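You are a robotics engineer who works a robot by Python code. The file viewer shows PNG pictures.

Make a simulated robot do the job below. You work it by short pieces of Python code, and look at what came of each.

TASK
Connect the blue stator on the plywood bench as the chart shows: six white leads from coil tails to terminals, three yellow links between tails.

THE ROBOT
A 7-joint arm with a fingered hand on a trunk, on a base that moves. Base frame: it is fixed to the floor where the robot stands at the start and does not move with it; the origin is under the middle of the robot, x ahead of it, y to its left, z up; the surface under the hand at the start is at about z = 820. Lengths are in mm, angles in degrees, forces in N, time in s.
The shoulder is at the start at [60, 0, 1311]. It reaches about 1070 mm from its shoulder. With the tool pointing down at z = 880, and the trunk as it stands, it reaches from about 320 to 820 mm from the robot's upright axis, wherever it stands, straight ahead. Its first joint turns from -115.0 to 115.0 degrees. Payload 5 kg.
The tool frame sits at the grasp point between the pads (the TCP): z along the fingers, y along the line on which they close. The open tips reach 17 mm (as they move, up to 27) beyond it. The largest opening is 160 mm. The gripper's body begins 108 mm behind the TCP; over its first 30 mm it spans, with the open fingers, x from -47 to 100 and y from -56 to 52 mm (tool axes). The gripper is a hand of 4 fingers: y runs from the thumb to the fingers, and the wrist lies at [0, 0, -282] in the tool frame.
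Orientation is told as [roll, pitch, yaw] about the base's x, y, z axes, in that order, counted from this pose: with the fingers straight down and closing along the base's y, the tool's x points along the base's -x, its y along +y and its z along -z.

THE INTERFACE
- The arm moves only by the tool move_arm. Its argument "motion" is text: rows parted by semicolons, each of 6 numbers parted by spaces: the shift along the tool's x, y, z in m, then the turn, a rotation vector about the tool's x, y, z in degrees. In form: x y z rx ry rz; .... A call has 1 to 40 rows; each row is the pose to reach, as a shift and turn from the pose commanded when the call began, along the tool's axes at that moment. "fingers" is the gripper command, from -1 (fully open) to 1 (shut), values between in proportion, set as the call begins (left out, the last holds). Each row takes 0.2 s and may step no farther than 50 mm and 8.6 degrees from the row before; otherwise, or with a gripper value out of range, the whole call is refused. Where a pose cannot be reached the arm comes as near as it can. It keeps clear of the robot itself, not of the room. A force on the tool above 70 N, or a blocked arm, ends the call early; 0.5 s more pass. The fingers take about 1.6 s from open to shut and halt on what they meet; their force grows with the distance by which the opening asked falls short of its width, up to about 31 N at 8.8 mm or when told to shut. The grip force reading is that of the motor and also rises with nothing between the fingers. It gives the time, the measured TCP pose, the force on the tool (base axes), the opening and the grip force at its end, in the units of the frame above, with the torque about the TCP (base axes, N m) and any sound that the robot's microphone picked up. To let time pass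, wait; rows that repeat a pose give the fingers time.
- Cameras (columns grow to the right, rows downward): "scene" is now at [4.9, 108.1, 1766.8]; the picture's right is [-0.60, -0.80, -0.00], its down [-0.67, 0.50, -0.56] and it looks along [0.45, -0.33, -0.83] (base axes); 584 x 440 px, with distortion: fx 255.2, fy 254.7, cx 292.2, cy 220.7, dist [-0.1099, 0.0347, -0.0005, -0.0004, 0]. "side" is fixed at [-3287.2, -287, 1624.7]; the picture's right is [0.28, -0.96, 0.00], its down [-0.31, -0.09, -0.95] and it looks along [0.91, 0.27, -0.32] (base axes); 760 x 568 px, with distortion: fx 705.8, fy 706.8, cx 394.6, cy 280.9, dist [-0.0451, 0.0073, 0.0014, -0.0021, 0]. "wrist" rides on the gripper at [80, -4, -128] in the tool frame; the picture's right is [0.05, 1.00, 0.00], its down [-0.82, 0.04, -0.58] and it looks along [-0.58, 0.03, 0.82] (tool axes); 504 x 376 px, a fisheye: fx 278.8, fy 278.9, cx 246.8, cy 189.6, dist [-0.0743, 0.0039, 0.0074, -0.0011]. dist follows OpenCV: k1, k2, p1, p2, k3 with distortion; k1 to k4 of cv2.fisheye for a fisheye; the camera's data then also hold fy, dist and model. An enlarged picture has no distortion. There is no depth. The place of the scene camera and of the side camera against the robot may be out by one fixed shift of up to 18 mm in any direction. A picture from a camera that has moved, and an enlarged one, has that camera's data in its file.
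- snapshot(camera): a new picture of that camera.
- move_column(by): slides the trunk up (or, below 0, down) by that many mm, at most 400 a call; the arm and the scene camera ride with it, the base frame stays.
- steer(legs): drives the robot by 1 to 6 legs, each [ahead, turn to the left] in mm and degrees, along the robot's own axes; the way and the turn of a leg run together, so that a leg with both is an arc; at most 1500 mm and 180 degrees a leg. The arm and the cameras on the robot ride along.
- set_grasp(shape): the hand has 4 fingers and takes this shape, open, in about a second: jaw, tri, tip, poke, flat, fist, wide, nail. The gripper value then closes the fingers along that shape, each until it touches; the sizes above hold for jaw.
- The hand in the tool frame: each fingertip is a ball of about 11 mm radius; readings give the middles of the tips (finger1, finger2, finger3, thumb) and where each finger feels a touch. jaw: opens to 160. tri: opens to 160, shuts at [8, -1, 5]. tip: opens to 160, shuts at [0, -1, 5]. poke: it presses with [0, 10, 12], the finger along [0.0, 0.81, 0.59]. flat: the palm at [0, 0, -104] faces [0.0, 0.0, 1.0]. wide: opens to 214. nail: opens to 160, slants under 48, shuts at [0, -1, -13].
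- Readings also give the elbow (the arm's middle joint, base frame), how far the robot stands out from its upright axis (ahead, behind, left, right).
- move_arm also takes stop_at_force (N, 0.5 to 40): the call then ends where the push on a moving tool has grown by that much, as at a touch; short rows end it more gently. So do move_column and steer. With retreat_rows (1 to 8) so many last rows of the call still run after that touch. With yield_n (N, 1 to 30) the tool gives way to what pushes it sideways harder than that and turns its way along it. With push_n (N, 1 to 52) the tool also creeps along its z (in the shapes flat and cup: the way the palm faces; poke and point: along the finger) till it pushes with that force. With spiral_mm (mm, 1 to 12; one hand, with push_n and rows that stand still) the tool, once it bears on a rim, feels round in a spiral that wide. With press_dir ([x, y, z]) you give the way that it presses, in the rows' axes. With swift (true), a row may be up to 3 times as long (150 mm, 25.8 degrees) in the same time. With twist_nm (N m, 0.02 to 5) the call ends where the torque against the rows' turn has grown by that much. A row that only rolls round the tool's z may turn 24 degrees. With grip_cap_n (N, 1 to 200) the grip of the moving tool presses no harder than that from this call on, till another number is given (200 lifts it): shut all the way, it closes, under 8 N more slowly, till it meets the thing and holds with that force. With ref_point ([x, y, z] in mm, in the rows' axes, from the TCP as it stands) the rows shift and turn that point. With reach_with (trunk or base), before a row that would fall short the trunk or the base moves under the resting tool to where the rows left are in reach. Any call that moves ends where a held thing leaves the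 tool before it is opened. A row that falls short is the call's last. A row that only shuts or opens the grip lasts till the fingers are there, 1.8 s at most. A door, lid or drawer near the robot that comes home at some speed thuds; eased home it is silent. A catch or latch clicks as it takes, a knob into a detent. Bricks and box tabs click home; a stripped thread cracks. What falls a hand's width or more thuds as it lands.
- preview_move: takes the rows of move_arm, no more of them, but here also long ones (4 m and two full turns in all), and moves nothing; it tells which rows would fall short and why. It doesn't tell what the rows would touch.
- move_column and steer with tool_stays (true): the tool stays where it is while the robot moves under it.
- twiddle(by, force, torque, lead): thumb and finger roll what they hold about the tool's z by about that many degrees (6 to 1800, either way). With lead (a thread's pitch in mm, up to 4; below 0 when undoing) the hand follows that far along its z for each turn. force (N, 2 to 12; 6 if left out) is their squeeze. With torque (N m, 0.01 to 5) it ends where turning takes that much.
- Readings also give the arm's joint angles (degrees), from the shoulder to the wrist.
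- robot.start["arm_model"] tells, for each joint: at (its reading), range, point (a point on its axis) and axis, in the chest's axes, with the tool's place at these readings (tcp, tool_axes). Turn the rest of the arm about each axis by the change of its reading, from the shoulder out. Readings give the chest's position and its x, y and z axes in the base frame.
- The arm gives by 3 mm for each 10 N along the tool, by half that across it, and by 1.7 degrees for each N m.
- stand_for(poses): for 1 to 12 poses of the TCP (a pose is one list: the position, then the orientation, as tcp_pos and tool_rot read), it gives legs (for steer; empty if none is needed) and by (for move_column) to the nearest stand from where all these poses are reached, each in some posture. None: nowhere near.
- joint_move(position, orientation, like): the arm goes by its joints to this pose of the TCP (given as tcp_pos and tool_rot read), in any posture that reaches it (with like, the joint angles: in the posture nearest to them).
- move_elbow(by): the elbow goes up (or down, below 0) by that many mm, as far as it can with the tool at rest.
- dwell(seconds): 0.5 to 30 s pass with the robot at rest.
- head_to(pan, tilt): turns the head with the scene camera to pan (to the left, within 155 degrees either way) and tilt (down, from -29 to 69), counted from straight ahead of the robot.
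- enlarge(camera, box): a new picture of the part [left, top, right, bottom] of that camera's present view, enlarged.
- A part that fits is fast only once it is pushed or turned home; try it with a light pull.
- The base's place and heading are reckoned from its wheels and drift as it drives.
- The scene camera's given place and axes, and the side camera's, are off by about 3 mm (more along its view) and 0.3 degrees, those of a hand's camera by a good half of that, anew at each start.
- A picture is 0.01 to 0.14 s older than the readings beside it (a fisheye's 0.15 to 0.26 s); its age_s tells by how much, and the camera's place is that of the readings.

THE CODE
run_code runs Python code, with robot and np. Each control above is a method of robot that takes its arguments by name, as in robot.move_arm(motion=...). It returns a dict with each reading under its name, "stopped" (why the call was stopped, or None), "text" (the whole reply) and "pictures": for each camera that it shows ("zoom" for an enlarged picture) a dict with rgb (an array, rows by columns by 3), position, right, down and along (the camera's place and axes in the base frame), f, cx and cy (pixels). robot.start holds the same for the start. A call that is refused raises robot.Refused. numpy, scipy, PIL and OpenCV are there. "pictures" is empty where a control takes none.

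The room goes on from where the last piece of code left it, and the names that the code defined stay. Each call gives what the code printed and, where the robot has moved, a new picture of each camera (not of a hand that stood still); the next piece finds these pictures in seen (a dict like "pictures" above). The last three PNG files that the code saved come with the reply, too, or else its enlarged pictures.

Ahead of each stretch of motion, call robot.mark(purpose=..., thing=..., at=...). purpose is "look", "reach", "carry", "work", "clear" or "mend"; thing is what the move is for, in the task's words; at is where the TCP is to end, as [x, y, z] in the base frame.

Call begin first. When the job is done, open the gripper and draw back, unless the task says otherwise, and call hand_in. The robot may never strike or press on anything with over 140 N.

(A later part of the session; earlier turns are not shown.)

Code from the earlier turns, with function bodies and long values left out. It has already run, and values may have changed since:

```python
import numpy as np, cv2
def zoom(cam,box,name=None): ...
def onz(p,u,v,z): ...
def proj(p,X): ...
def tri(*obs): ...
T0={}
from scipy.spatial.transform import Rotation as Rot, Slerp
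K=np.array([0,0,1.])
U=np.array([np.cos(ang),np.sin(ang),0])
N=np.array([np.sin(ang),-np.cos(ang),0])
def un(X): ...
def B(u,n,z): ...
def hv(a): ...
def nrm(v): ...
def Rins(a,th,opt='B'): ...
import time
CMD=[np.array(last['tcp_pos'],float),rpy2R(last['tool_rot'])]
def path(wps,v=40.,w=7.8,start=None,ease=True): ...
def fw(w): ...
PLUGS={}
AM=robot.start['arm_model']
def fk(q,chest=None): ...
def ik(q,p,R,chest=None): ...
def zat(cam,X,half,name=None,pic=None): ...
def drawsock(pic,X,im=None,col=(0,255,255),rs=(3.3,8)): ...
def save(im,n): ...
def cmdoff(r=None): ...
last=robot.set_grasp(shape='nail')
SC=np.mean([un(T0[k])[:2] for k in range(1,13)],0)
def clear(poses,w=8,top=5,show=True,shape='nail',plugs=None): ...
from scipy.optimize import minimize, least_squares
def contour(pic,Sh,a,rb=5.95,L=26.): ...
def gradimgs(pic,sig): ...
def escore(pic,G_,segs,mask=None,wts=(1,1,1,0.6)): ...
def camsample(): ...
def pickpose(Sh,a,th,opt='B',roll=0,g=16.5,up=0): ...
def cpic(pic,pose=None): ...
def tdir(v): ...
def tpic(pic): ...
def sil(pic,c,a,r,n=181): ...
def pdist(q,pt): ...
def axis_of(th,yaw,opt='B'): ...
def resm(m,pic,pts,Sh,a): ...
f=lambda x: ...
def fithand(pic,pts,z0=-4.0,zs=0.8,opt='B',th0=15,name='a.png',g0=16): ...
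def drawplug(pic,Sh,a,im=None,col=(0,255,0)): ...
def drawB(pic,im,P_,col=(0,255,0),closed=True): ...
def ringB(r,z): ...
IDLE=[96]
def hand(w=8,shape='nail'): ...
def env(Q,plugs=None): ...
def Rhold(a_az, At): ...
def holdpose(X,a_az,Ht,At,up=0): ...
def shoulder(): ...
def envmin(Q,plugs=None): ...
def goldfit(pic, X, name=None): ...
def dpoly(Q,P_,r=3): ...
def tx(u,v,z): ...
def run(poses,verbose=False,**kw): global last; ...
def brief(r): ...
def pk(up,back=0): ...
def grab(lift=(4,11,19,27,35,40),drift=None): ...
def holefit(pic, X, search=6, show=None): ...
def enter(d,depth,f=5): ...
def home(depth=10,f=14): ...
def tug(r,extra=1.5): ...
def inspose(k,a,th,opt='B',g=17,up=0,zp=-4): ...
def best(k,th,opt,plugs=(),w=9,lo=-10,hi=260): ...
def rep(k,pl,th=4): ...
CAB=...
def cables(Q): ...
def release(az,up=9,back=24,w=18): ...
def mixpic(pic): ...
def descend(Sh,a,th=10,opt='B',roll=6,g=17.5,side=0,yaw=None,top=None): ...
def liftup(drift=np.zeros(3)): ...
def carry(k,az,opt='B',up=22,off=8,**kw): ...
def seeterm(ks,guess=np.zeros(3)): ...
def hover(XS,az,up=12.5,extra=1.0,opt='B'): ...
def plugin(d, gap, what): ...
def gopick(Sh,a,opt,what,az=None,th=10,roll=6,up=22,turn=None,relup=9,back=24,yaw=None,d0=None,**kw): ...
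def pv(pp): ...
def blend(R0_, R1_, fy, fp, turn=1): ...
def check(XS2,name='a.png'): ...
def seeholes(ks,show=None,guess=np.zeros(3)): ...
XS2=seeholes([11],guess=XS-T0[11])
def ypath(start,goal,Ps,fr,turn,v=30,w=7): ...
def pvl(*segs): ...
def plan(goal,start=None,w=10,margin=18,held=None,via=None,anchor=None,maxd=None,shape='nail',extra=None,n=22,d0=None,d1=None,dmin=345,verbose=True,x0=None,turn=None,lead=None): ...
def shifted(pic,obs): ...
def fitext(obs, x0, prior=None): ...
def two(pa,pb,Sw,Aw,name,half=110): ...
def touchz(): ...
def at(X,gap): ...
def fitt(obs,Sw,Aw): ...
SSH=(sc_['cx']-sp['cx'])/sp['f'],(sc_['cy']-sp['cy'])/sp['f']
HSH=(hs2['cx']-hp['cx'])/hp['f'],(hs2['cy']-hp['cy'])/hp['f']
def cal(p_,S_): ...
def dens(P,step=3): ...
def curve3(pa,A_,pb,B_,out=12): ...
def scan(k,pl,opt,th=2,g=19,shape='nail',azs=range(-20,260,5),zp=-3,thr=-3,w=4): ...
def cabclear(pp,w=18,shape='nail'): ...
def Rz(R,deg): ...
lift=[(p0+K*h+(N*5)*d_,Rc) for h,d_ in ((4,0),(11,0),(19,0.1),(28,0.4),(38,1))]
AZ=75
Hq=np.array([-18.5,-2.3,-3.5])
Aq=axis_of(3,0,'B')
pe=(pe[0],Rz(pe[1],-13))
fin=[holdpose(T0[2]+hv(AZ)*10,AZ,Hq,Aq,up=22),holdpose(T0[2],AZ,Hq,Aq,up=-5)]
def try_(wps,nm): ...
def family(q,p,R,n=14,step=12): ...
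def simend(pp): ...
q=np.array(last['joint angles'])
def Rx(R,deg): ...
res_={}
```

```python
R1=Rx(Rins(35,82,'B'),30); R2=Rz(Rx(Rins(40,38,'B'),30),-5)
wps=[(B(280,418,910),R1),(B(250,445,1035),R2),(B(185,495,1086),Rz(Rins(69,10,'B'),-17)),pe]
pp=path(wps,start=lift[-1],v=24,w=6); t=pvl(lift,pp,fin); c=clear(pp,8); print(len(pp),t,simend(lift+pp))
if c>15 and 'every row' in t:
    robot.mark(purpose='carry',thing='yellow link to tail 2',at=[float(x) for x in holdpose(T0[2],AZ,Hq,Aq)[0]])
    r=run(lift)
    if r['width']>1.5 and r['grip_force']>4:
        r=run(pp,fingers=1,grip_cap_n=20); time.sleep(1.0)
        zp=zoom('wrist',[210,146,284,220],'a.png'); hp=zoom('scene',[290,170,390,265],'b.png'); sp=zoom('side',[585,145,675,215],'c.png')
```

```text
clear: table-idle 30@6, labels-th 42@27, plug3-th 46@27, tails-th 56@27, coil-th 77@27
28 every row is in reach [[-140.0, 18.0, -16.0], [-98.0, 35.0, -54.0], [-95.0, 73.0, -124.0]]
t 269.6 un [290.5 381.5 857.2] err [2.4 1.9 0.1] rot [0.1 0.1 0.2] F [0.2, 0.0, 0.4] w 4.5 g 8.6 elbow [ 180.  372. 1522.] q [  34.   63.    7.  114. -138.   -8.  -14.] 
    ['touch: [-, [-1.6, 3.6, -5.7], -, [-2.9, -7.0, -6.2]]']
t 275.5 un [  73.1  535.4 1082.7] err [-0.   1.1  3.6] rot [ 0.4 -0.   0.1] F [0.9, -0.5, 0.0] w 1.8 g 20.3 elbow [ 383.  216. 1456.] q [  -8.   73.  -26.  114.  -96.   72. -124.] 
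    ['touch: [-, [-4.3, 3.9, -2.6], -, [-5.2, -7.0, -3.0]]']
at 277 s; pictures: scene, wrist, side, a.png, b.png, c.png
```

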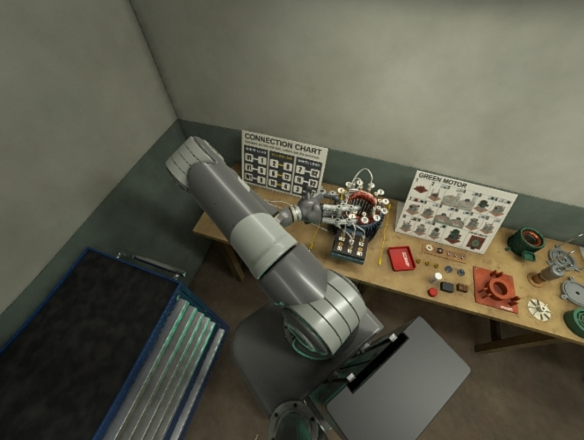

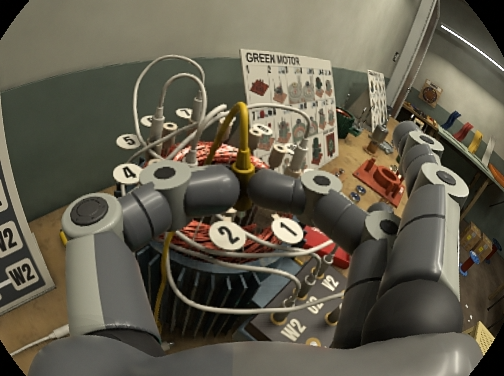

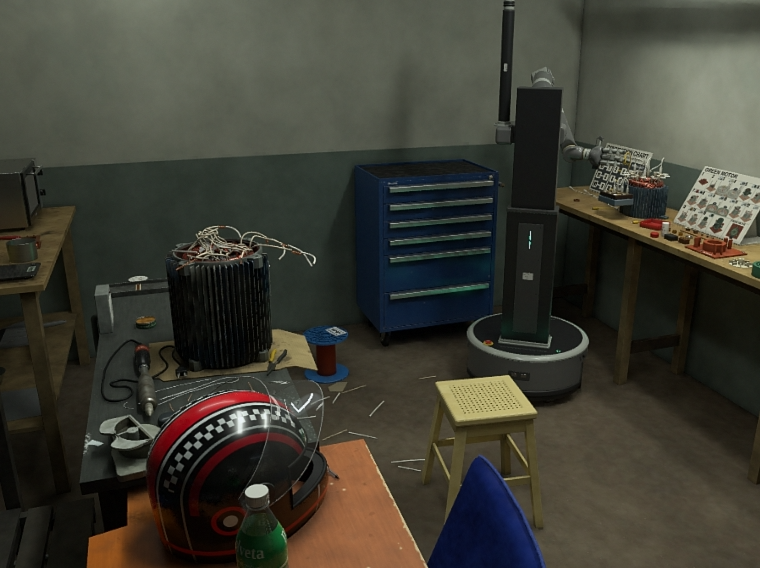

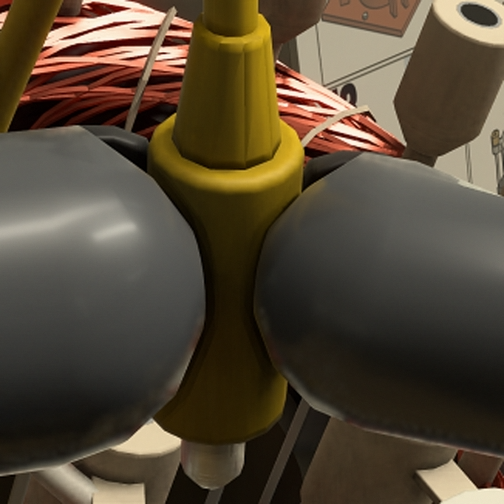

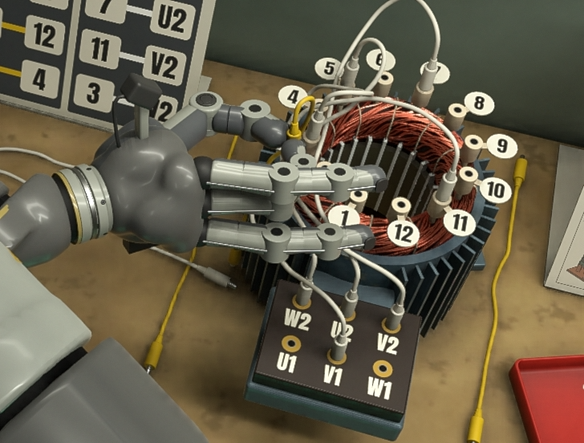

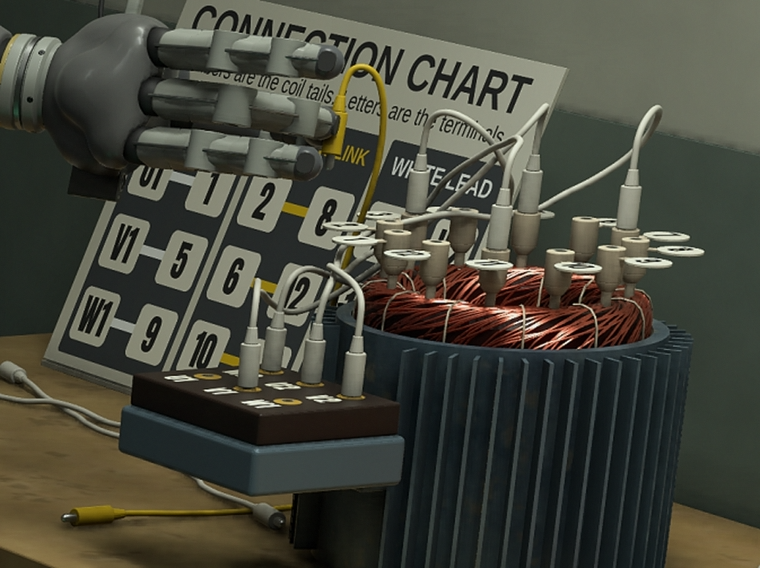

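```python
w1=zoom('wrist',[110,90,370,350]); save(np.clip((w1['rgb']/255.)**0.8*255,0,255).astype(np.uint8),'a.png'); h1=zoom('scene',[322,183,362,228],'b.png'); s1=zoom('side',[612,146,652,186],'c.png')
```

```text
at 277 s; pictures: a.png, b.png, c.png
```

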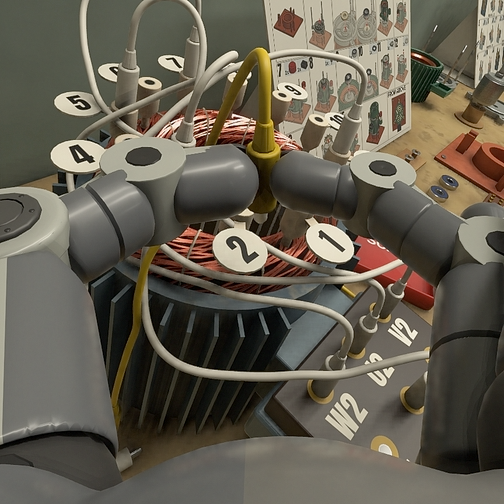

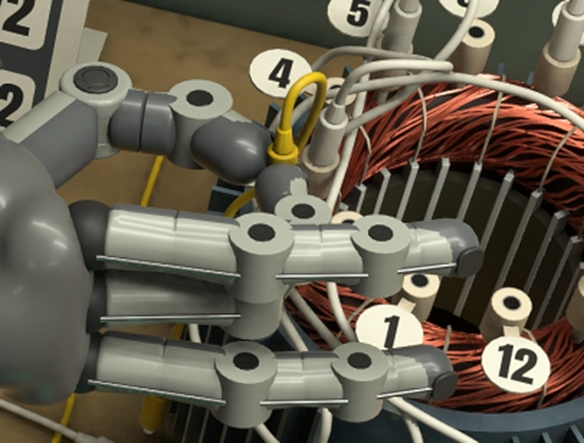

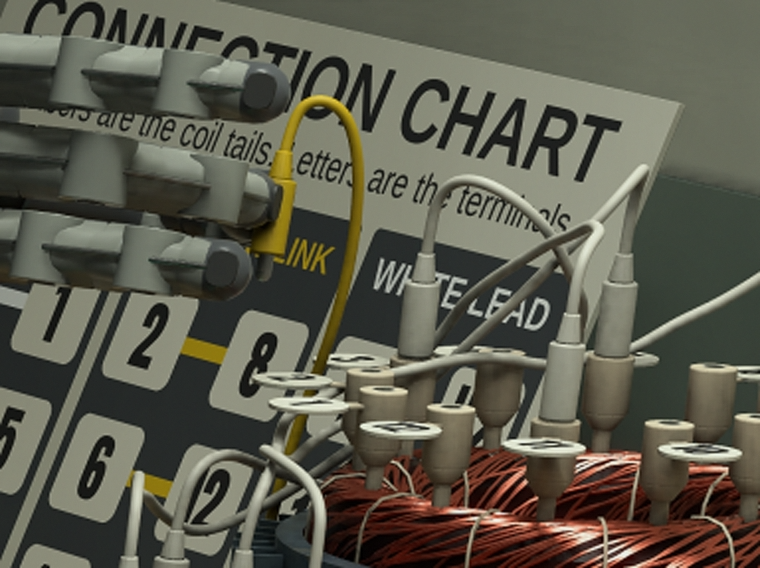

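```python
pts=dict(front=[(158,418),(180,437),(215,444),(250,441),(283,415)],rear=[(148,160),(302,162),(224,198),(180,189),(270,190),(165,133),(290,133)],cone=[(193,27),(268,27),(230,40)],tip=[(184,465),(212,487),(241,470)])
Ht,At=fithand(zp,pts,z0=touchz()-0.2,zs=0.6,opt='B',th0=3,g0=18.5,name='a.png')
for az in (73,75,77): print(az,end=' '); clear([holdpose(T0[2],az,Ht,At)],2)
ph=holdpose(T0[2]+hv(AZ)*7,AZ,Ht,At,up=21)
pp=path([(CMD[0]*0.5+ph[0]*0.5+K*3,Slerp([0,1],Rot.from_matrix([CMD[1],ph[1]]))(0.6).as_matrix()),ph],v=9,w=3.5); c=clear(pp,3); t=pv(pp); print(len(pp),t)
if c>1 and 'every' in t:
    r=run(pp); time.sleep(0.6); zp=zoom('wrist',[170,130,330,290],'b.png'); s1=zoom('side',[612,146,652,186],'c.png')
```

```text
g 19.7 y -2.5 z -2.5 tilt 3.9 yaw 0.7 rms 2.0 pin [-26.6  -2.2  -0.7]
73 clear: plug3-th 2@0, labels-idle 10@0, tails-th 10@0, plugU2-idle 26@0, plugW2-idle 27@0
75 clear: plug3-th 3@0, labels-idle 7@0, tails-th 10@0, plugU2-idle 26@0, plugW2-idle 28@0
77 clear: labels-idle 4@0, plug3-th 4@0, tails-th 10@0, plugU2-idle 26@0, plugW2-idle 28@0
clear: plug3-th 13@5, labels-idle 15@5, tails-th 32@5, plugU2-idle 46@5, coil-idle 48@5
6 every row is in reach
t 278.9 un [  48.2  557.1 1066.8] err [0.5 1.8 1.5] rot [-0.1  0.3  0.3] F [-0.3, 0.0, -0.3] w 1.7 g 19.8 elbow [ 371.  244. 1443.] q [  -5.   76.  -26.  112.  -99.   71. -108.] 
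    ['touch: [-, [-3.8, 4.0, -2.4], -, [-3.7, -7.5, -4.4]]']
at 280 s; pictures: scene, wrist, side, a.png, b.png, c.png
```

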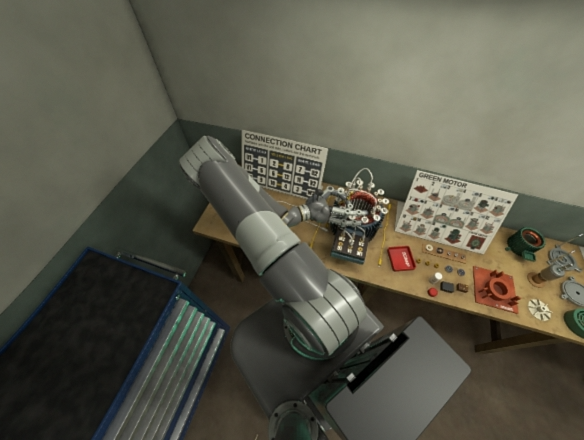

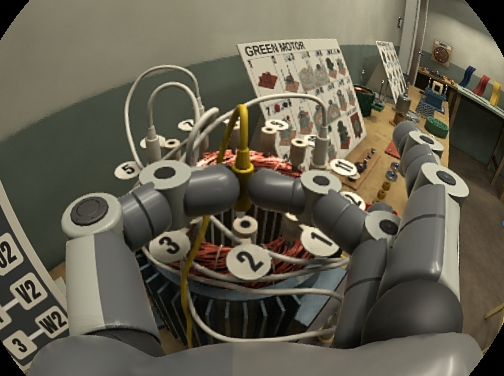

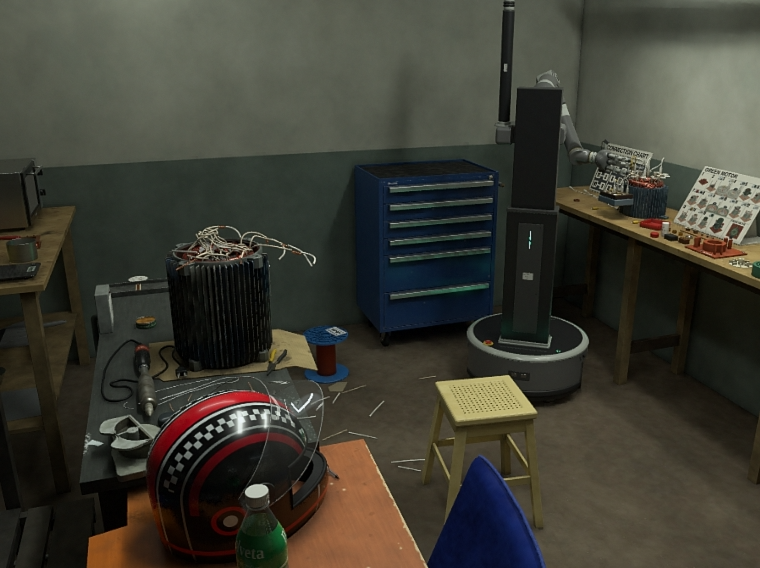

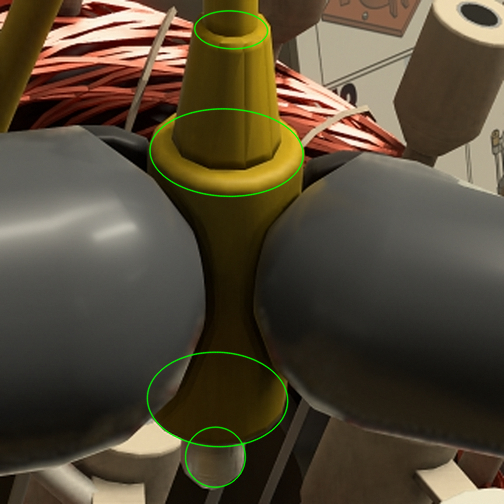

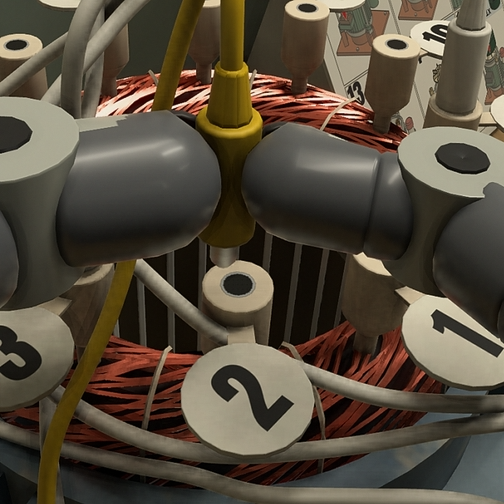

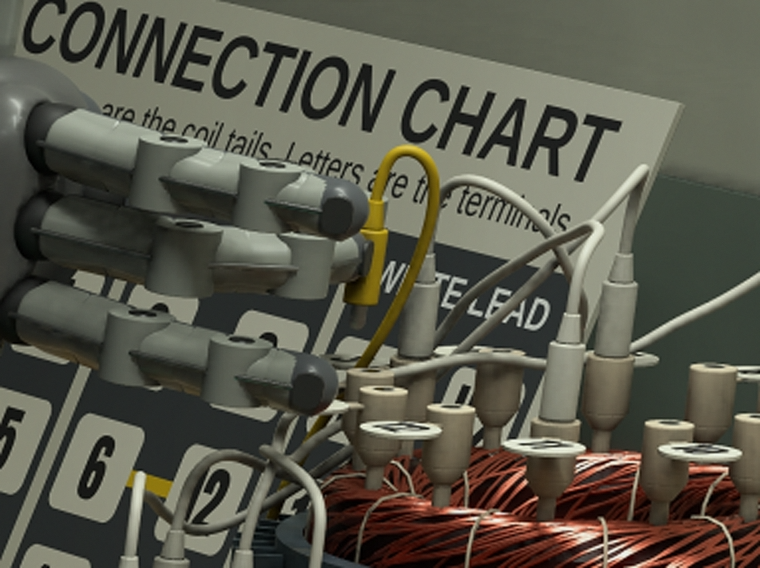

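```python
XS=seeholes([2,11+0][:1],show='b.png')
print(un(XS-T0[2]))
r=hover(XS,AZ+0.5,up=12.5,extra=0.5)
XS2=seeholes([2],guess=XS-T0[2]); d,gap=check(XS2); s1=zoom('side',[617,152,647,182],'c.png')
```

```text
2 [  46.   556.3 1024.8] shift [ 0.2 -3.8  0. ] r 3.18 score 32.3 
dz [0.3, 1.0] -> 0.6 pic minus CMD [ 0.7  0.6 -0.5]
[ 0.6 -4.2  0.6]
t 281.3 un [  43.3  557.2 1057.4] err [0.5 1.4 0. ] rot [-0.2  0.2 -0.3] F [0.3, -0.1, 0.1] w 1.6 g 19.9 elbow [ 370.  251. 1437.] q [  -4.   76.  -26.  112. -100.   70. -106.] 
    ['touch: [-, [-3.8, 4.2, -2.9], -, [-3.5, -6.8, -4.2]]']
2 [  46.1  556.6 1025.4] shift [ 0.2 -3.5  0.6] r 3.59 score 13.2 BAD
Traceback (most recent call last):
  File "code161", line 4, in <module>
    XS2=seeholes([2],guess=XS-T0[2]); d,gap=check(XS2); s1=zoom('side',[617,152,647,182],'c.png')
  File "code80", line 9, in seeholes
    if not out: raise ValueError('no hole seen')
                ^^^^^^^^^^^^^^^^^^^^^^^^^^^^^^^^
ValueError: no hole seen
at 281 s; pictures: scene, wrist, side, b.png
```

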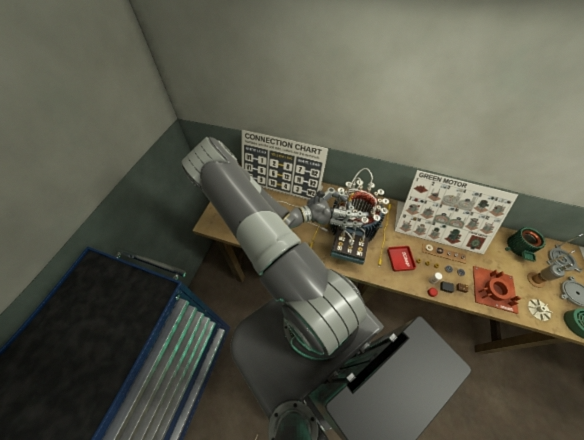

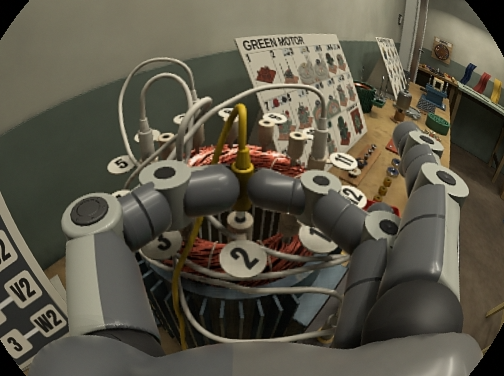

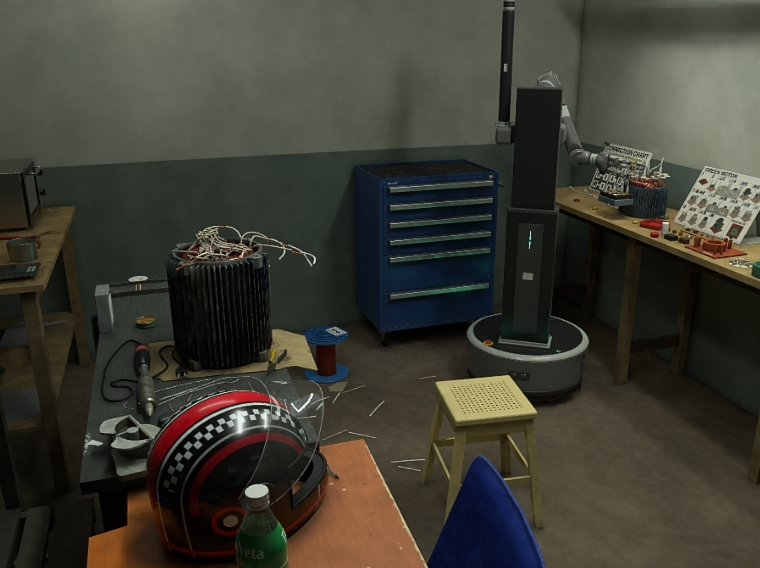

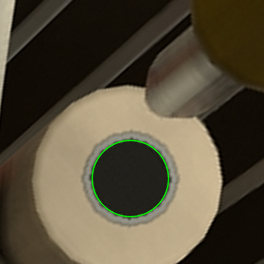

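```python
d,gap=check(XS); s1=zoom('side',[617,152,647,182],'c.png')
```

```text
socket [  46.5  556.  1025.4] offset [ 0.   0.  -5.5]
at 281 s; pictures: a.png, c.png
```

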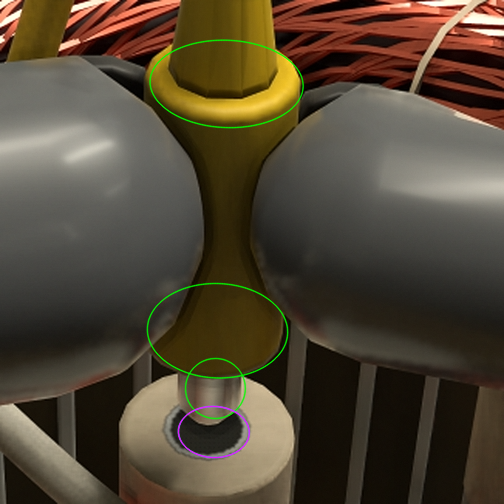

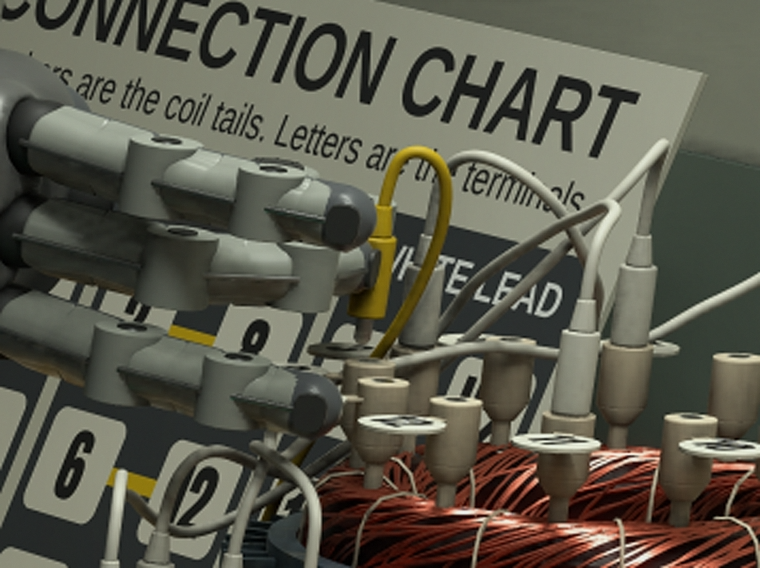

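```python
def crop(p_,X,half=60,s_=5):
    q=proj(p_,X)[0]; x0=int(np.clip(q[0]-half,0,p_['rgb'].shape[1]-2*half)); y0=int(np.clip(q[1]-half,0,p_['rgb'].shape[0]-2*half))
    c=dict(p_); c['rgb']=cv2.resize(p_['rgb'][y0:y0+2*half,x0:x0+2*half],None,fx=s_,fy=s_,interpolation=cv2.INTER_CUBIC)
    c['f']=p_['f']*s_; c['cx']=(p_['cx']-x0+0.5)*s_-0.5; c['cy']=(p_['cy']-y0+0.5)*s_-0.5; return c
Sw=CMD[0]+CMD[1]@Ht; Aw=CMD[1]@At; off=T0[2]-XS
c=crop(cal(s1,SSH),T0[2]+K*8,60,5); im=drawsock(c,T0[2],drawplug(c,Sw+off,Aw)); im=drawsock(c,T0[1],im); save(np.hstack([c['rgb'],im]),'a.png')
```

```text
at 281 s; pictures: a.png
```

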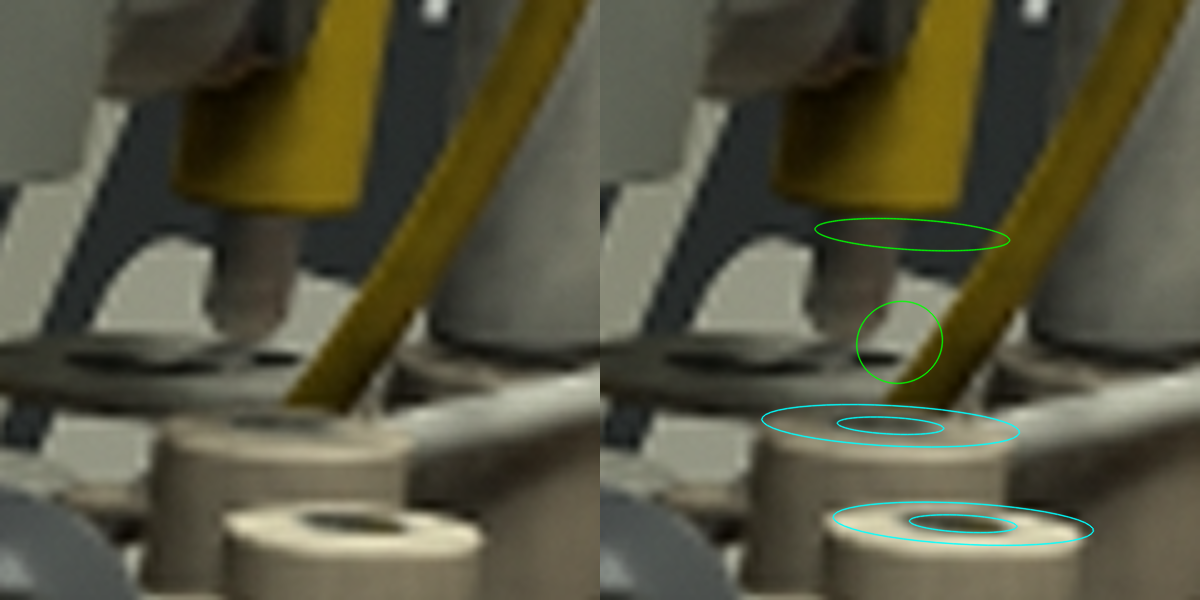

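```python
def joint(views,pin):
    # views: (picture, pin's place in that picture's frame, pixel residual of pin minus that of the hole)
    A_=[];b_=[]
    for p_,X,dq in views:
        J=np.stack([(proj(p_,X+e_*0.5)[0]-proj(p_,X-e_*0.5)[0]) for e_ in np.eye(3)],1); s_=np.linalg.norm(J,2); A_.append(J/s_); b_.append(np.array(dq)/s_)
    A_=np.vstack(A_); b_=np.concatenate(b_); x=np.linalg.lstsq(A_,b_,rcond=None)[0]; print('pin is off by',un(x),'res',(A_@x-b_).round(2)); return x
zq=zoom('wrist',[210,156,284,230]); pin=Sw+7*Aw
e=joint([(cpic(zq),pin,(1,7)),(c,pin+off,(-43,-39))],pin)
r,ok=plugin(d-e*[1,1,0],gap+e[2],'yellow link into tail 2'); print(ok)
zp=zoom('wrist',[170,130,330,290],'a.png'); hp=zoom('scene',[300,180,380,255],'b.png'); s1=zoom('side',[605,150,665,210],'c.png')
```

```text
pin is off by [ 2.3 -2.   2.2] res [-0.  -0.1 -0.1  0.1]
t 284.0 un [  40.5  558.7 1048.8] err [ 0.   0.8 -0. ] rot [ 0.1  0.  -0.1] F [-1.0, 0.8, -2.4] w 0.0 g 20.1 elbow [ 370.  251. 1428.] q [  -4.   78.  -26.  111. -100.   70. -106.] STOP stopped in row 11: the force on the tool changed by as much as was ask
    ['touch: [-, [-5.1, 3.9, -2.1], -, [-2.2, -6.1, -3.0]]']
went [-2.3  2.  -8.6]
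pin in by about 3.5
t 286.4 un [  40.2  558.8 1043.8] err [-0.3  1.   5.4] rot [-0.3 -0.  -0.1] F [-0.8, 0.2, 11.1] w 0.0 g 19.3 elbow [ 370.  255. 1420.] q [  -3.   79.  -26.  110.  -99.   70. -106.] 
    ['touch: [-, [-3.9, 4.1, -2.3], -, [-2.9, -6.0, -3.1]]', 'heard: snap']
went [  0.    0.  -10.4]
t 287.3 un [  40.5  559.1 1044. ] err [0.  1.2 0.1] rot [ 0.1  0.2 -0.1] F [-1.9, -0.1, -3.1] w 0.0 g 19.4 elbow [ 368.  249. 1422.] q [  -4.   78.  -26.  111.  -99.   70. -106.] 
    ['mean force: [-2.24, -0.04, -3.4]', 'touch: [-, [-3.4, 4.4, -2.4], -, [-3.8, -6.0, -2.6]]']
True
at 287 s; pictures: scene, wrist, side, a.png, b.png, c.png
```

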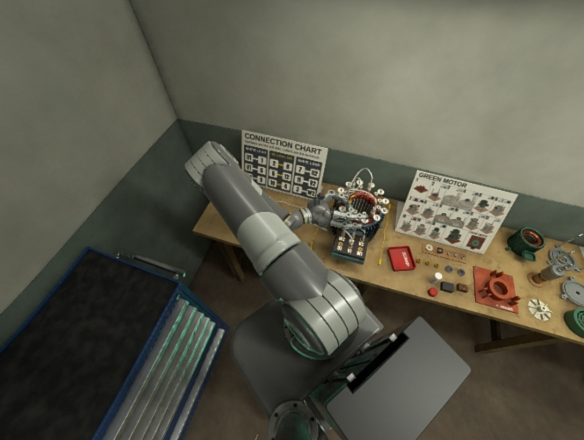

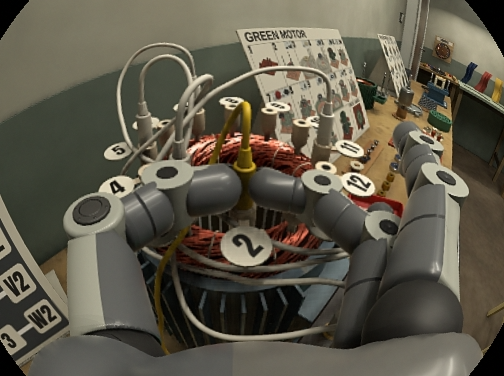

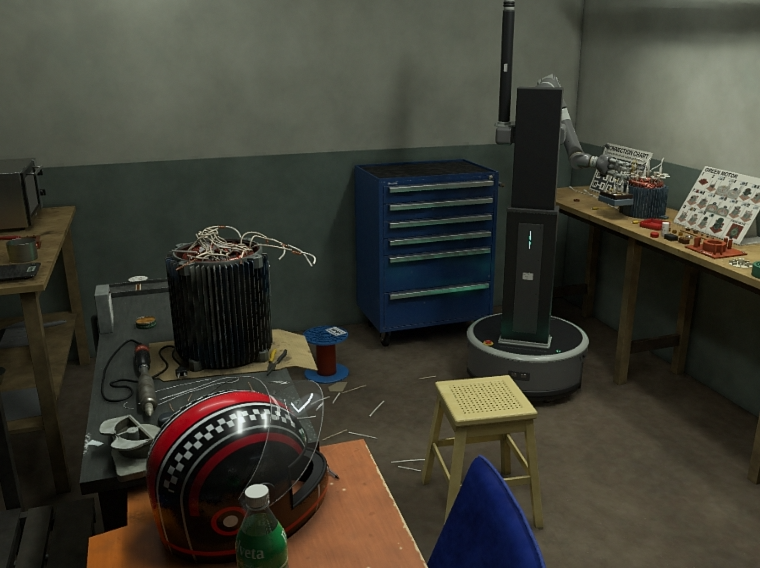

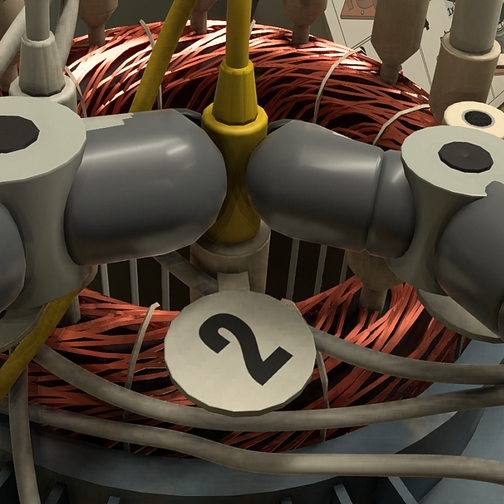

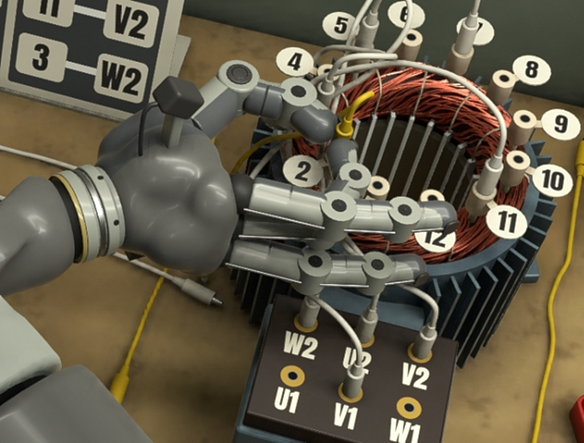

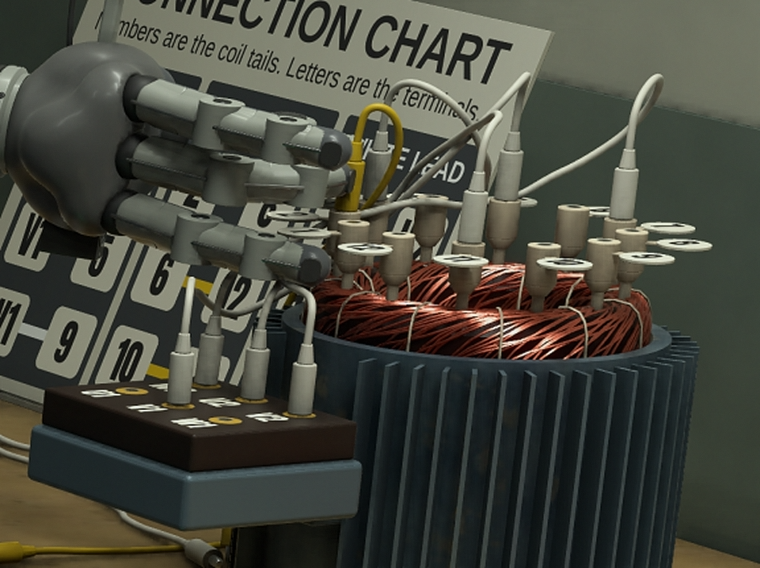

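```python
PLUGS[2]=1
s1=zoom('side',[610,190,640,220],'a.png'); hp=zoom('scene',[315,195,355,240],'b.png'); w1=zoom('wrist',[110,250,230,370]); save(np.clip((w1['rgb']/255.)**0.6*255,0,255).astype(np.uint8),'c.png')
```

```text
at 287 s; pictures: a.png, b.png, c.png
```

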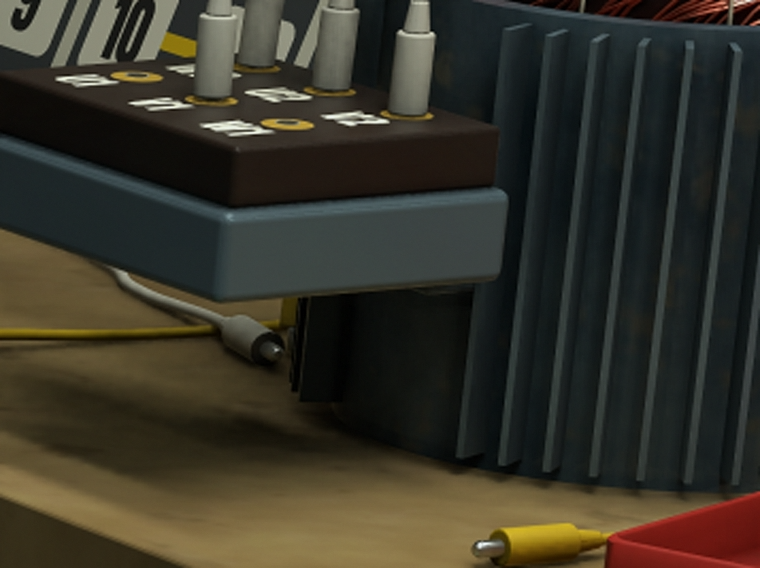

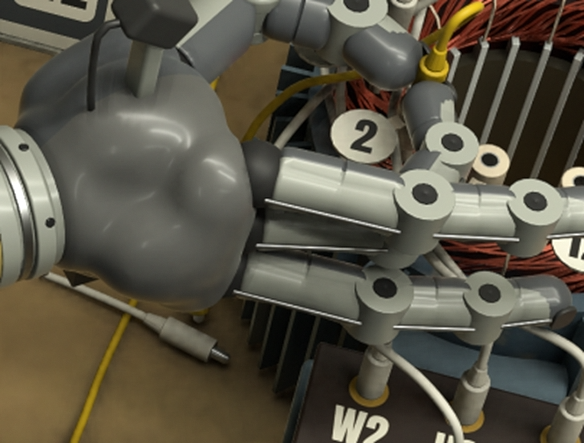

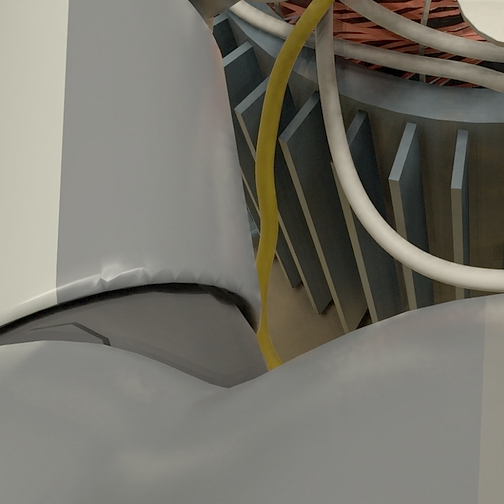

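```python
X,e_=tri((cal(hp,HSH),200,318),(cal(s1,SSH),287,346)); print(un(X),e_,np.linalg.norm(un(X)[:2]-SC))
for z_ in (840,860,880): print(un(onz(cal(hp,HSH),200,318,z_)),proj(cal(s1,SSH),onz(cal(hp,HSH),200,318,z_)))
def steep(G,az,el,opt): 
    R=Rins(az,el,opt); return G-R@np.array([0,-1,5.]),R
def scan2(G,pl,opt,el,azs,w=12,thr=-3,cab=False):
    out=[]
    for a_ in azs:
        P,R=steep(G,a_,el,opt); C_,r_,nm=hand(w,'tip'); W=C_@R.T+P; Q=np.stack([W@U,W@N,W[:,2]],1)
        v,kk,j=min(((d_-r_).min(),k_,np.argmin(d_-r_)) for k_,d_ in env(Q,pl).items() if k_ not in ('tails',) or not cab)
        dc=cables(Q)-r_
        if v>thr: out.append('%d:%.0f(%s-%s)'%(a_,v,kk,nm[j])+(' c%.0f%s'%(dc.min(),nm[np.argmin(dc)]) if cab else ''))
    return ' | '.join(out)
IDLE[0]=96
for el in (35,50):
    for opt in 'AB': print('8',el,opt,scan2(T0[8]+K*19,list(PLUGS),opt,el,range(10,260,15),thr=2,cab=True))
```

```text
[115.9 560.7 822.7] [0.7, 0.7] 130.75384237656723
[114.8 550.4 840. ] [[270.4 297.5]]
[113.8 537.6 860. ] [[245.9 242.4]]
[112.8 524.8 880. ] [[221.2 186.9]]
8 35 A 10:10(labels-f2) c-19th | 25:10(labels-f2) c-17th | 40:4(plug7-f2) c-17th
8 35 B 115:3(plug7-th) c-18th | 130:7(plug7-th) c-17th | 145:10(labels-f2) c-19th | 160:10(labels-f2) c-14th | 175:10(labels-f2) c-4th | 190:10(labels-f2) c10th | 205:10(labels-f2) c23f2 | 220:11(labels-f2) c19f2 | 235:9(plug7-f2) c16f2
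8 50 A 10:10(labels-f2) c-12th | 25:10(labels-f2) c-16th | 40:7(plug7-f2) c-17th | 250:5(plug7-th) c9th
8 50 B 115:2(plug7-th) c-16th | 130:7(plug7-th) c-11th | 145:10(labels-f2) c-17th | 160:10(labels-f2) c-16th | 175:10(labels-f2) c-8th | 190:10(labels-f2) c6th | 205:10(labels-f2) c22th | 220:11(labels-f2) c20f2 | 235:9(plug7-f2) c15f2 | 250:4(plug7-f2) c-6idle
at 287 s; pictures: none, as the robot has not moved
```

```python
CAB['Y2']=[(46,560,1060),(42,568,1083),(32,585,1070),(48,582,1030),(85,570,1005),(112,562,965),(116,561,860)]
IDLE[0]=125
rel=release(AZ,up=8,back=26)
pg=(B(175,525,1000),Rins(58,32,'B'))
wp=plan(pg,start=rel[-1],w=18,extra=cables,d0=hv(AZ)+K*0.3,margin=22); pp=path(wp,start=rel[-1],v=30,w=6.5); c=clear(pp,18,top=4); t=pvl(rel,pp); print(len(pp),t); print(cabclear(rel+pp)); clear([pg],160,shape='tip')
if c>8 and 'every row' in t:
    robot.mark(purpose='clear',thing='the yellow plug in tail 2',at=[float(x) for x in pg[0]]); run(rel,fingers=fw(18)); r=run(pp); time.sleep(0.5)
    w1=zat('wrist',B(116,561,850),60,'a.png'); hp=zat('scene',B(116,561,870),22,'b.png'); s1=zat('side',B(116,561,850),16,'c.png')
```

```text
cost 2.8 mid [[79.0, 532.0, 1052.0], [108.0, 528.0, 1039.0], [143.0, 526.0, 1019.0]]
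clear: labels-th 23@0, plug2-th 27@0, plug3-th 32@0, tails-th 35@0
7 every row is in reach
-0id -0id -0id -0id 2id 7id 13id 23id 32id 41f2 51f2 66f2 73f2
clear: board-f2 85@0, plugW2-f2 93@0, stator-th 95@0, labels-th 95@0, coil-th 114@0
t 289.6 un [  61.6  542.3 1052.2] err [1.1 1.1 0.3] rot [ 0.1 -0.   0. ] F [0.1, -0.3, 1.0] w 18.1 g 0.1 elbow [ 380.  237. 1434.] q [  -6.   76.  -25.  112.  -97.   71. -107.] 
t 291.5 un [ 176.7  525.7 1001.1] err [1.7 0.7 1.1] rot [-0.1  0.1 -0.1] F [-0.2, -0.1, 1.1] w 18.1 g 0.0 elbow [ 320.  280. 1505.] q [   6.   65.  -10.   97.  -73.   70. -133.]
at 291 s; pictures: scene, wrist, side, a.png, b.png, c.png
```

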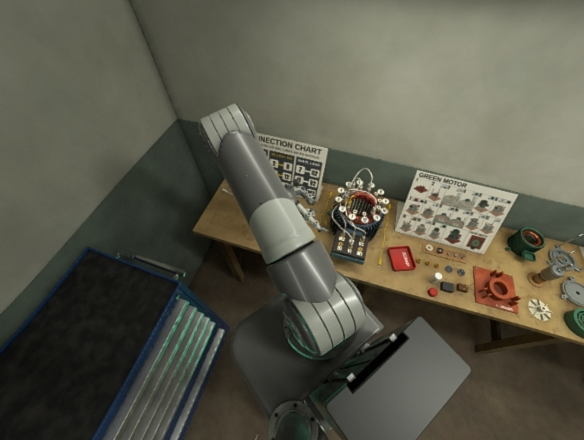

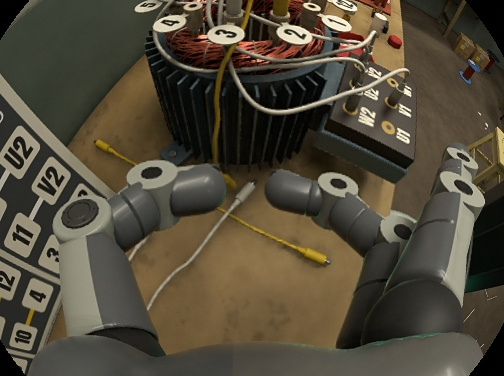

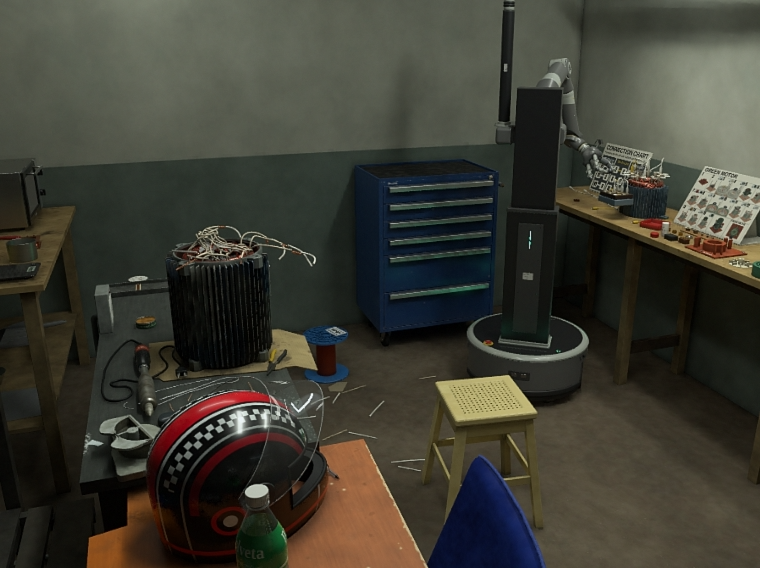

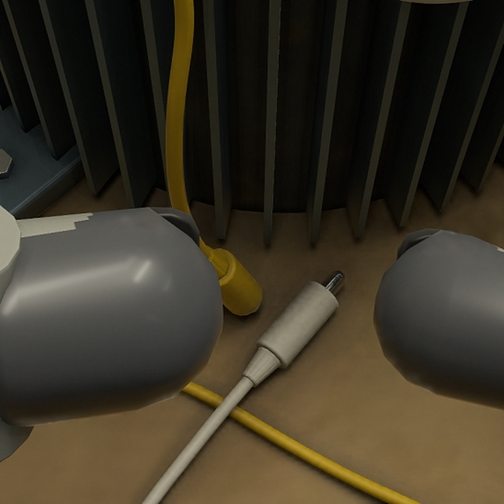

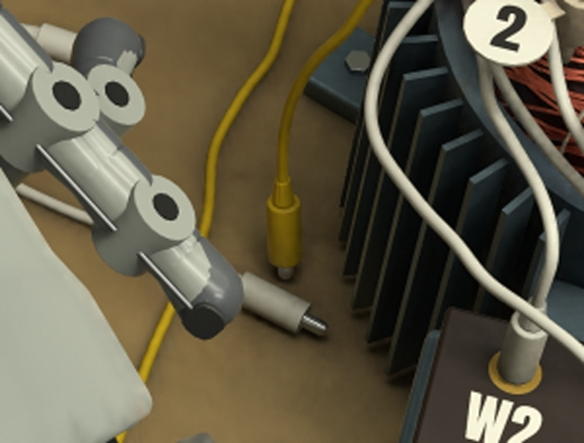

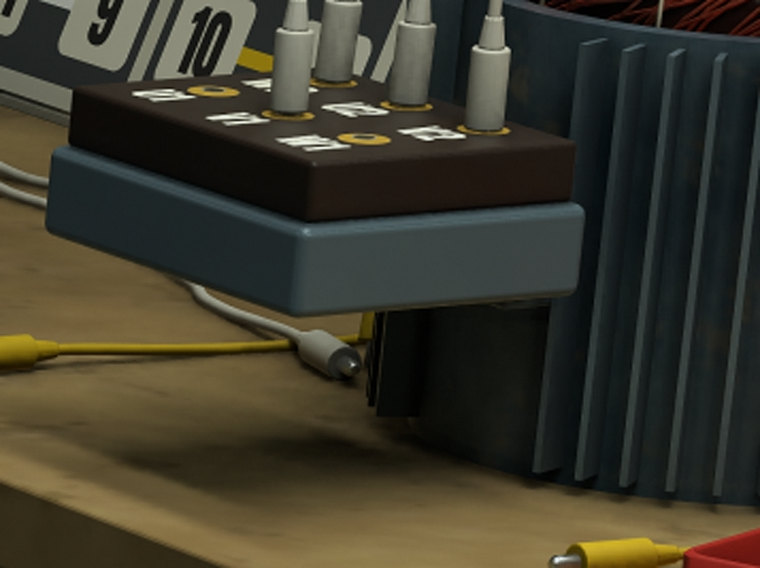

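```python
w_=mixpic(w1); h_=cal(hp,HSH)
Xs,e1=tri((w_,245,299),(h_,285,260)); Xr,e2=tri((w_,221,268),(h_,284,204)); Xk,e3=tri((w_,207,250),(h_,283,180))
print(un(Xs),un(Xr),un(Xk),e1,e2,e3,np.linalg.norm(Xr-Xs),un(nrm(Xs-Xr)))
def fitplug(views,Sh,a,name=None):
    a=nrm(a); e1_=nrm(np.cross(a,U+N*0.3)); e2_=np.cross(a,e1_)
    x=np.zeros(5)
    for sig in (3,1.5):
        Gs=[gradimgs(p_,sig) for p_ in views]
        f=lambda x:-sum(escore(p_,G_,contour(p_,Sh+x[:3],nrm(a+(e1_*x[3]+e2_*x[4])/25))) for p_,G_ in zip(views,Gs))
        x=minimize(f,x,method='Nelder-Mead',options=dict(initial_simplex=np.vstack([x,x+np.eye(5)*0.5]),xatol=0.02,fatol=1e-3)).x
    S_,a_=Sh+x[:3],nrm(a+(e1_*x[3]+e2_*x[4])/25); print('shoulder',un(S_),'axis',un(a_*100)); return S_,a_
Sh,a=Xs,nrm(Xs-Xk)
save(np.hstack([drawplug(w_,Sh,a)[60:503],drawplug(h_,Sh,a)]),'a.png')
Xc=B(0,611,1050)
h4=cal(zat('scene',Xc,34,'b.png'),HSH); s4=cal(zat('side',Xc,26,'c.png'),SSH)
```

```text
[117.9 563.7 826.3] [122.5 568.8 852.9] [124.2 571.7 863.9] [0.47, 0.47] [0.5, 0.5] [0.13, 0.13] 27.504874765429896 [-0.2 -0.2 -1. ]
at 291 s; pictures: a.png, b.png, c.png
```

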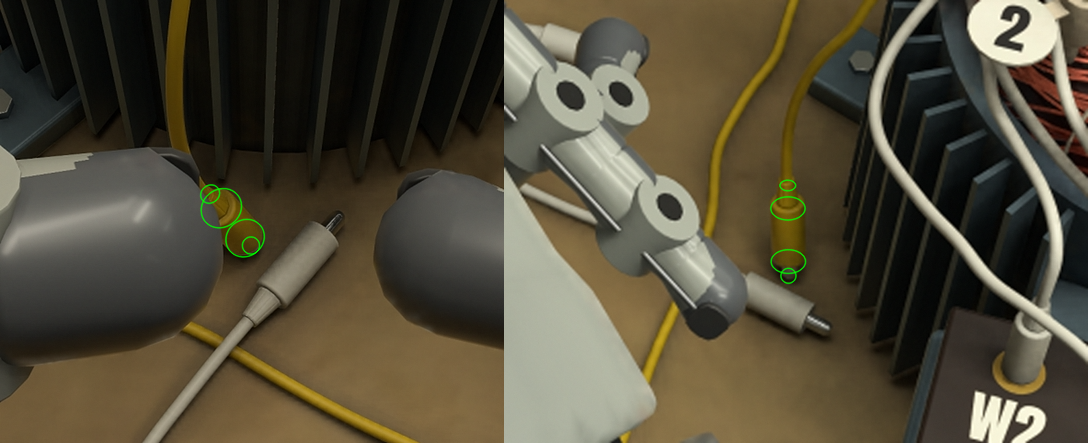

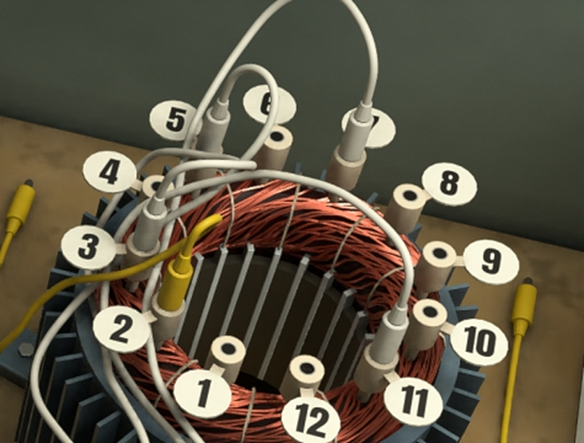

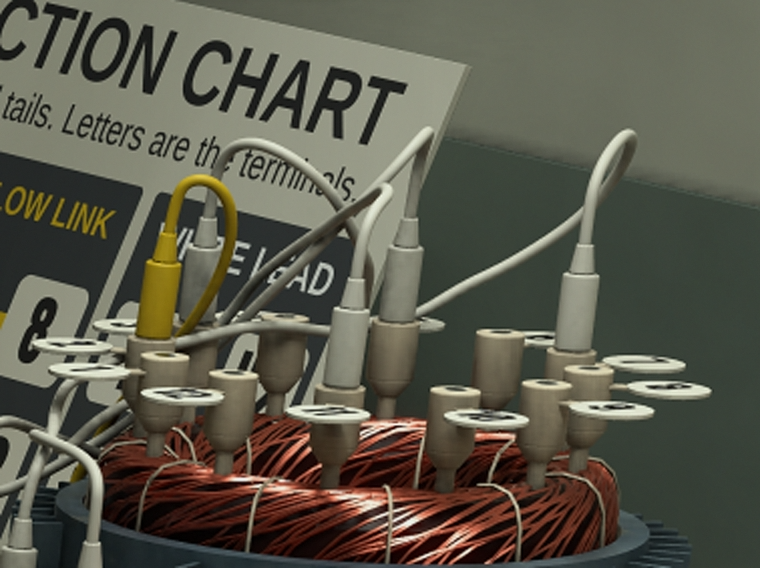

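```python
Sh=B(118,563,829); a=nrm(B(-0.17,-0.2,-0.965)); G=Sh-a*18.5
GP=np.array([0,-1,5.])
def Rgrip(a,az,el,opt='B'):
    # tool rotation that holds a plug with axis a as Rins(az,el) holds an upright one
    w=np.cross(-K,a); return Rot.from_rotvec(nrm(w)*np.arcsin(np.linalg.norm(w))).as_matrix()@Rins(az,el,opt) if np.linalg.norm(w)>1e-6 else Rins(az,el,opt)
for az in (35,40,45,50,55):
    R=Rgrip(a,az,45); IDLE[0]=125; print(az,end=' '); clear([(G-R@GP,R)],32,shape='tip',top=4); IDLE[0]=96; print('   ',end=''); clear([(G-R@GP,R)],10,shape='tip',top=4)
R=Rgrip(a,42,45); print([un(G+R@(np.array(t)-GP)) for t in ([0,27,6],[0,-29,4],[0,17,6],[0,-19,4])])
```

```text
35 clear: stator-th 4@0, table-th 10@0, board-idle 49@0, chart-th 64@0
   clear: stator-th 6@0, table-idle 12@0, board-idle 33@0, labels-cam 65@0
40 clear: stator-th 7@0, table-th 9@0, board-idle 38@0, labels-cam 64@0
   clear: stator-th 8@0, table-th 12@0, board-idle 25@0, plugW2-idle 63@0
45 clear: stator-th 9@0, table-th 9@0, board-idle 27@0, plugW2-idle 59@0
   clear: stator-th 9@0, table-th 12@0, board-idle 17@0, plugW2-idle 57@0
50 clear: table-th 9@0, stator-th 11@0, board-idle 17@0, plugW2-idle 48@0
   clear: board-idle 9@0, stator-th 11@0, table-th 11@0, plugW2-idle 48@0
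55 clear: board-idle 6@0, table-th 9@0, stator-f2 14@0, plugW2-idle 38@0
   clear: board-idle 1@0, table-th 11@0, stator-f2 12@0, plugW2-idle 38@0
[array([117.5, 539.5, 852.4]), array([124.8, 593.9, 841.3]), array([118.5, 549.2, 850.2]), array([123.8, 584.2, 843.5])]
at 291 s; pictures: none, as the robot has not moved
```

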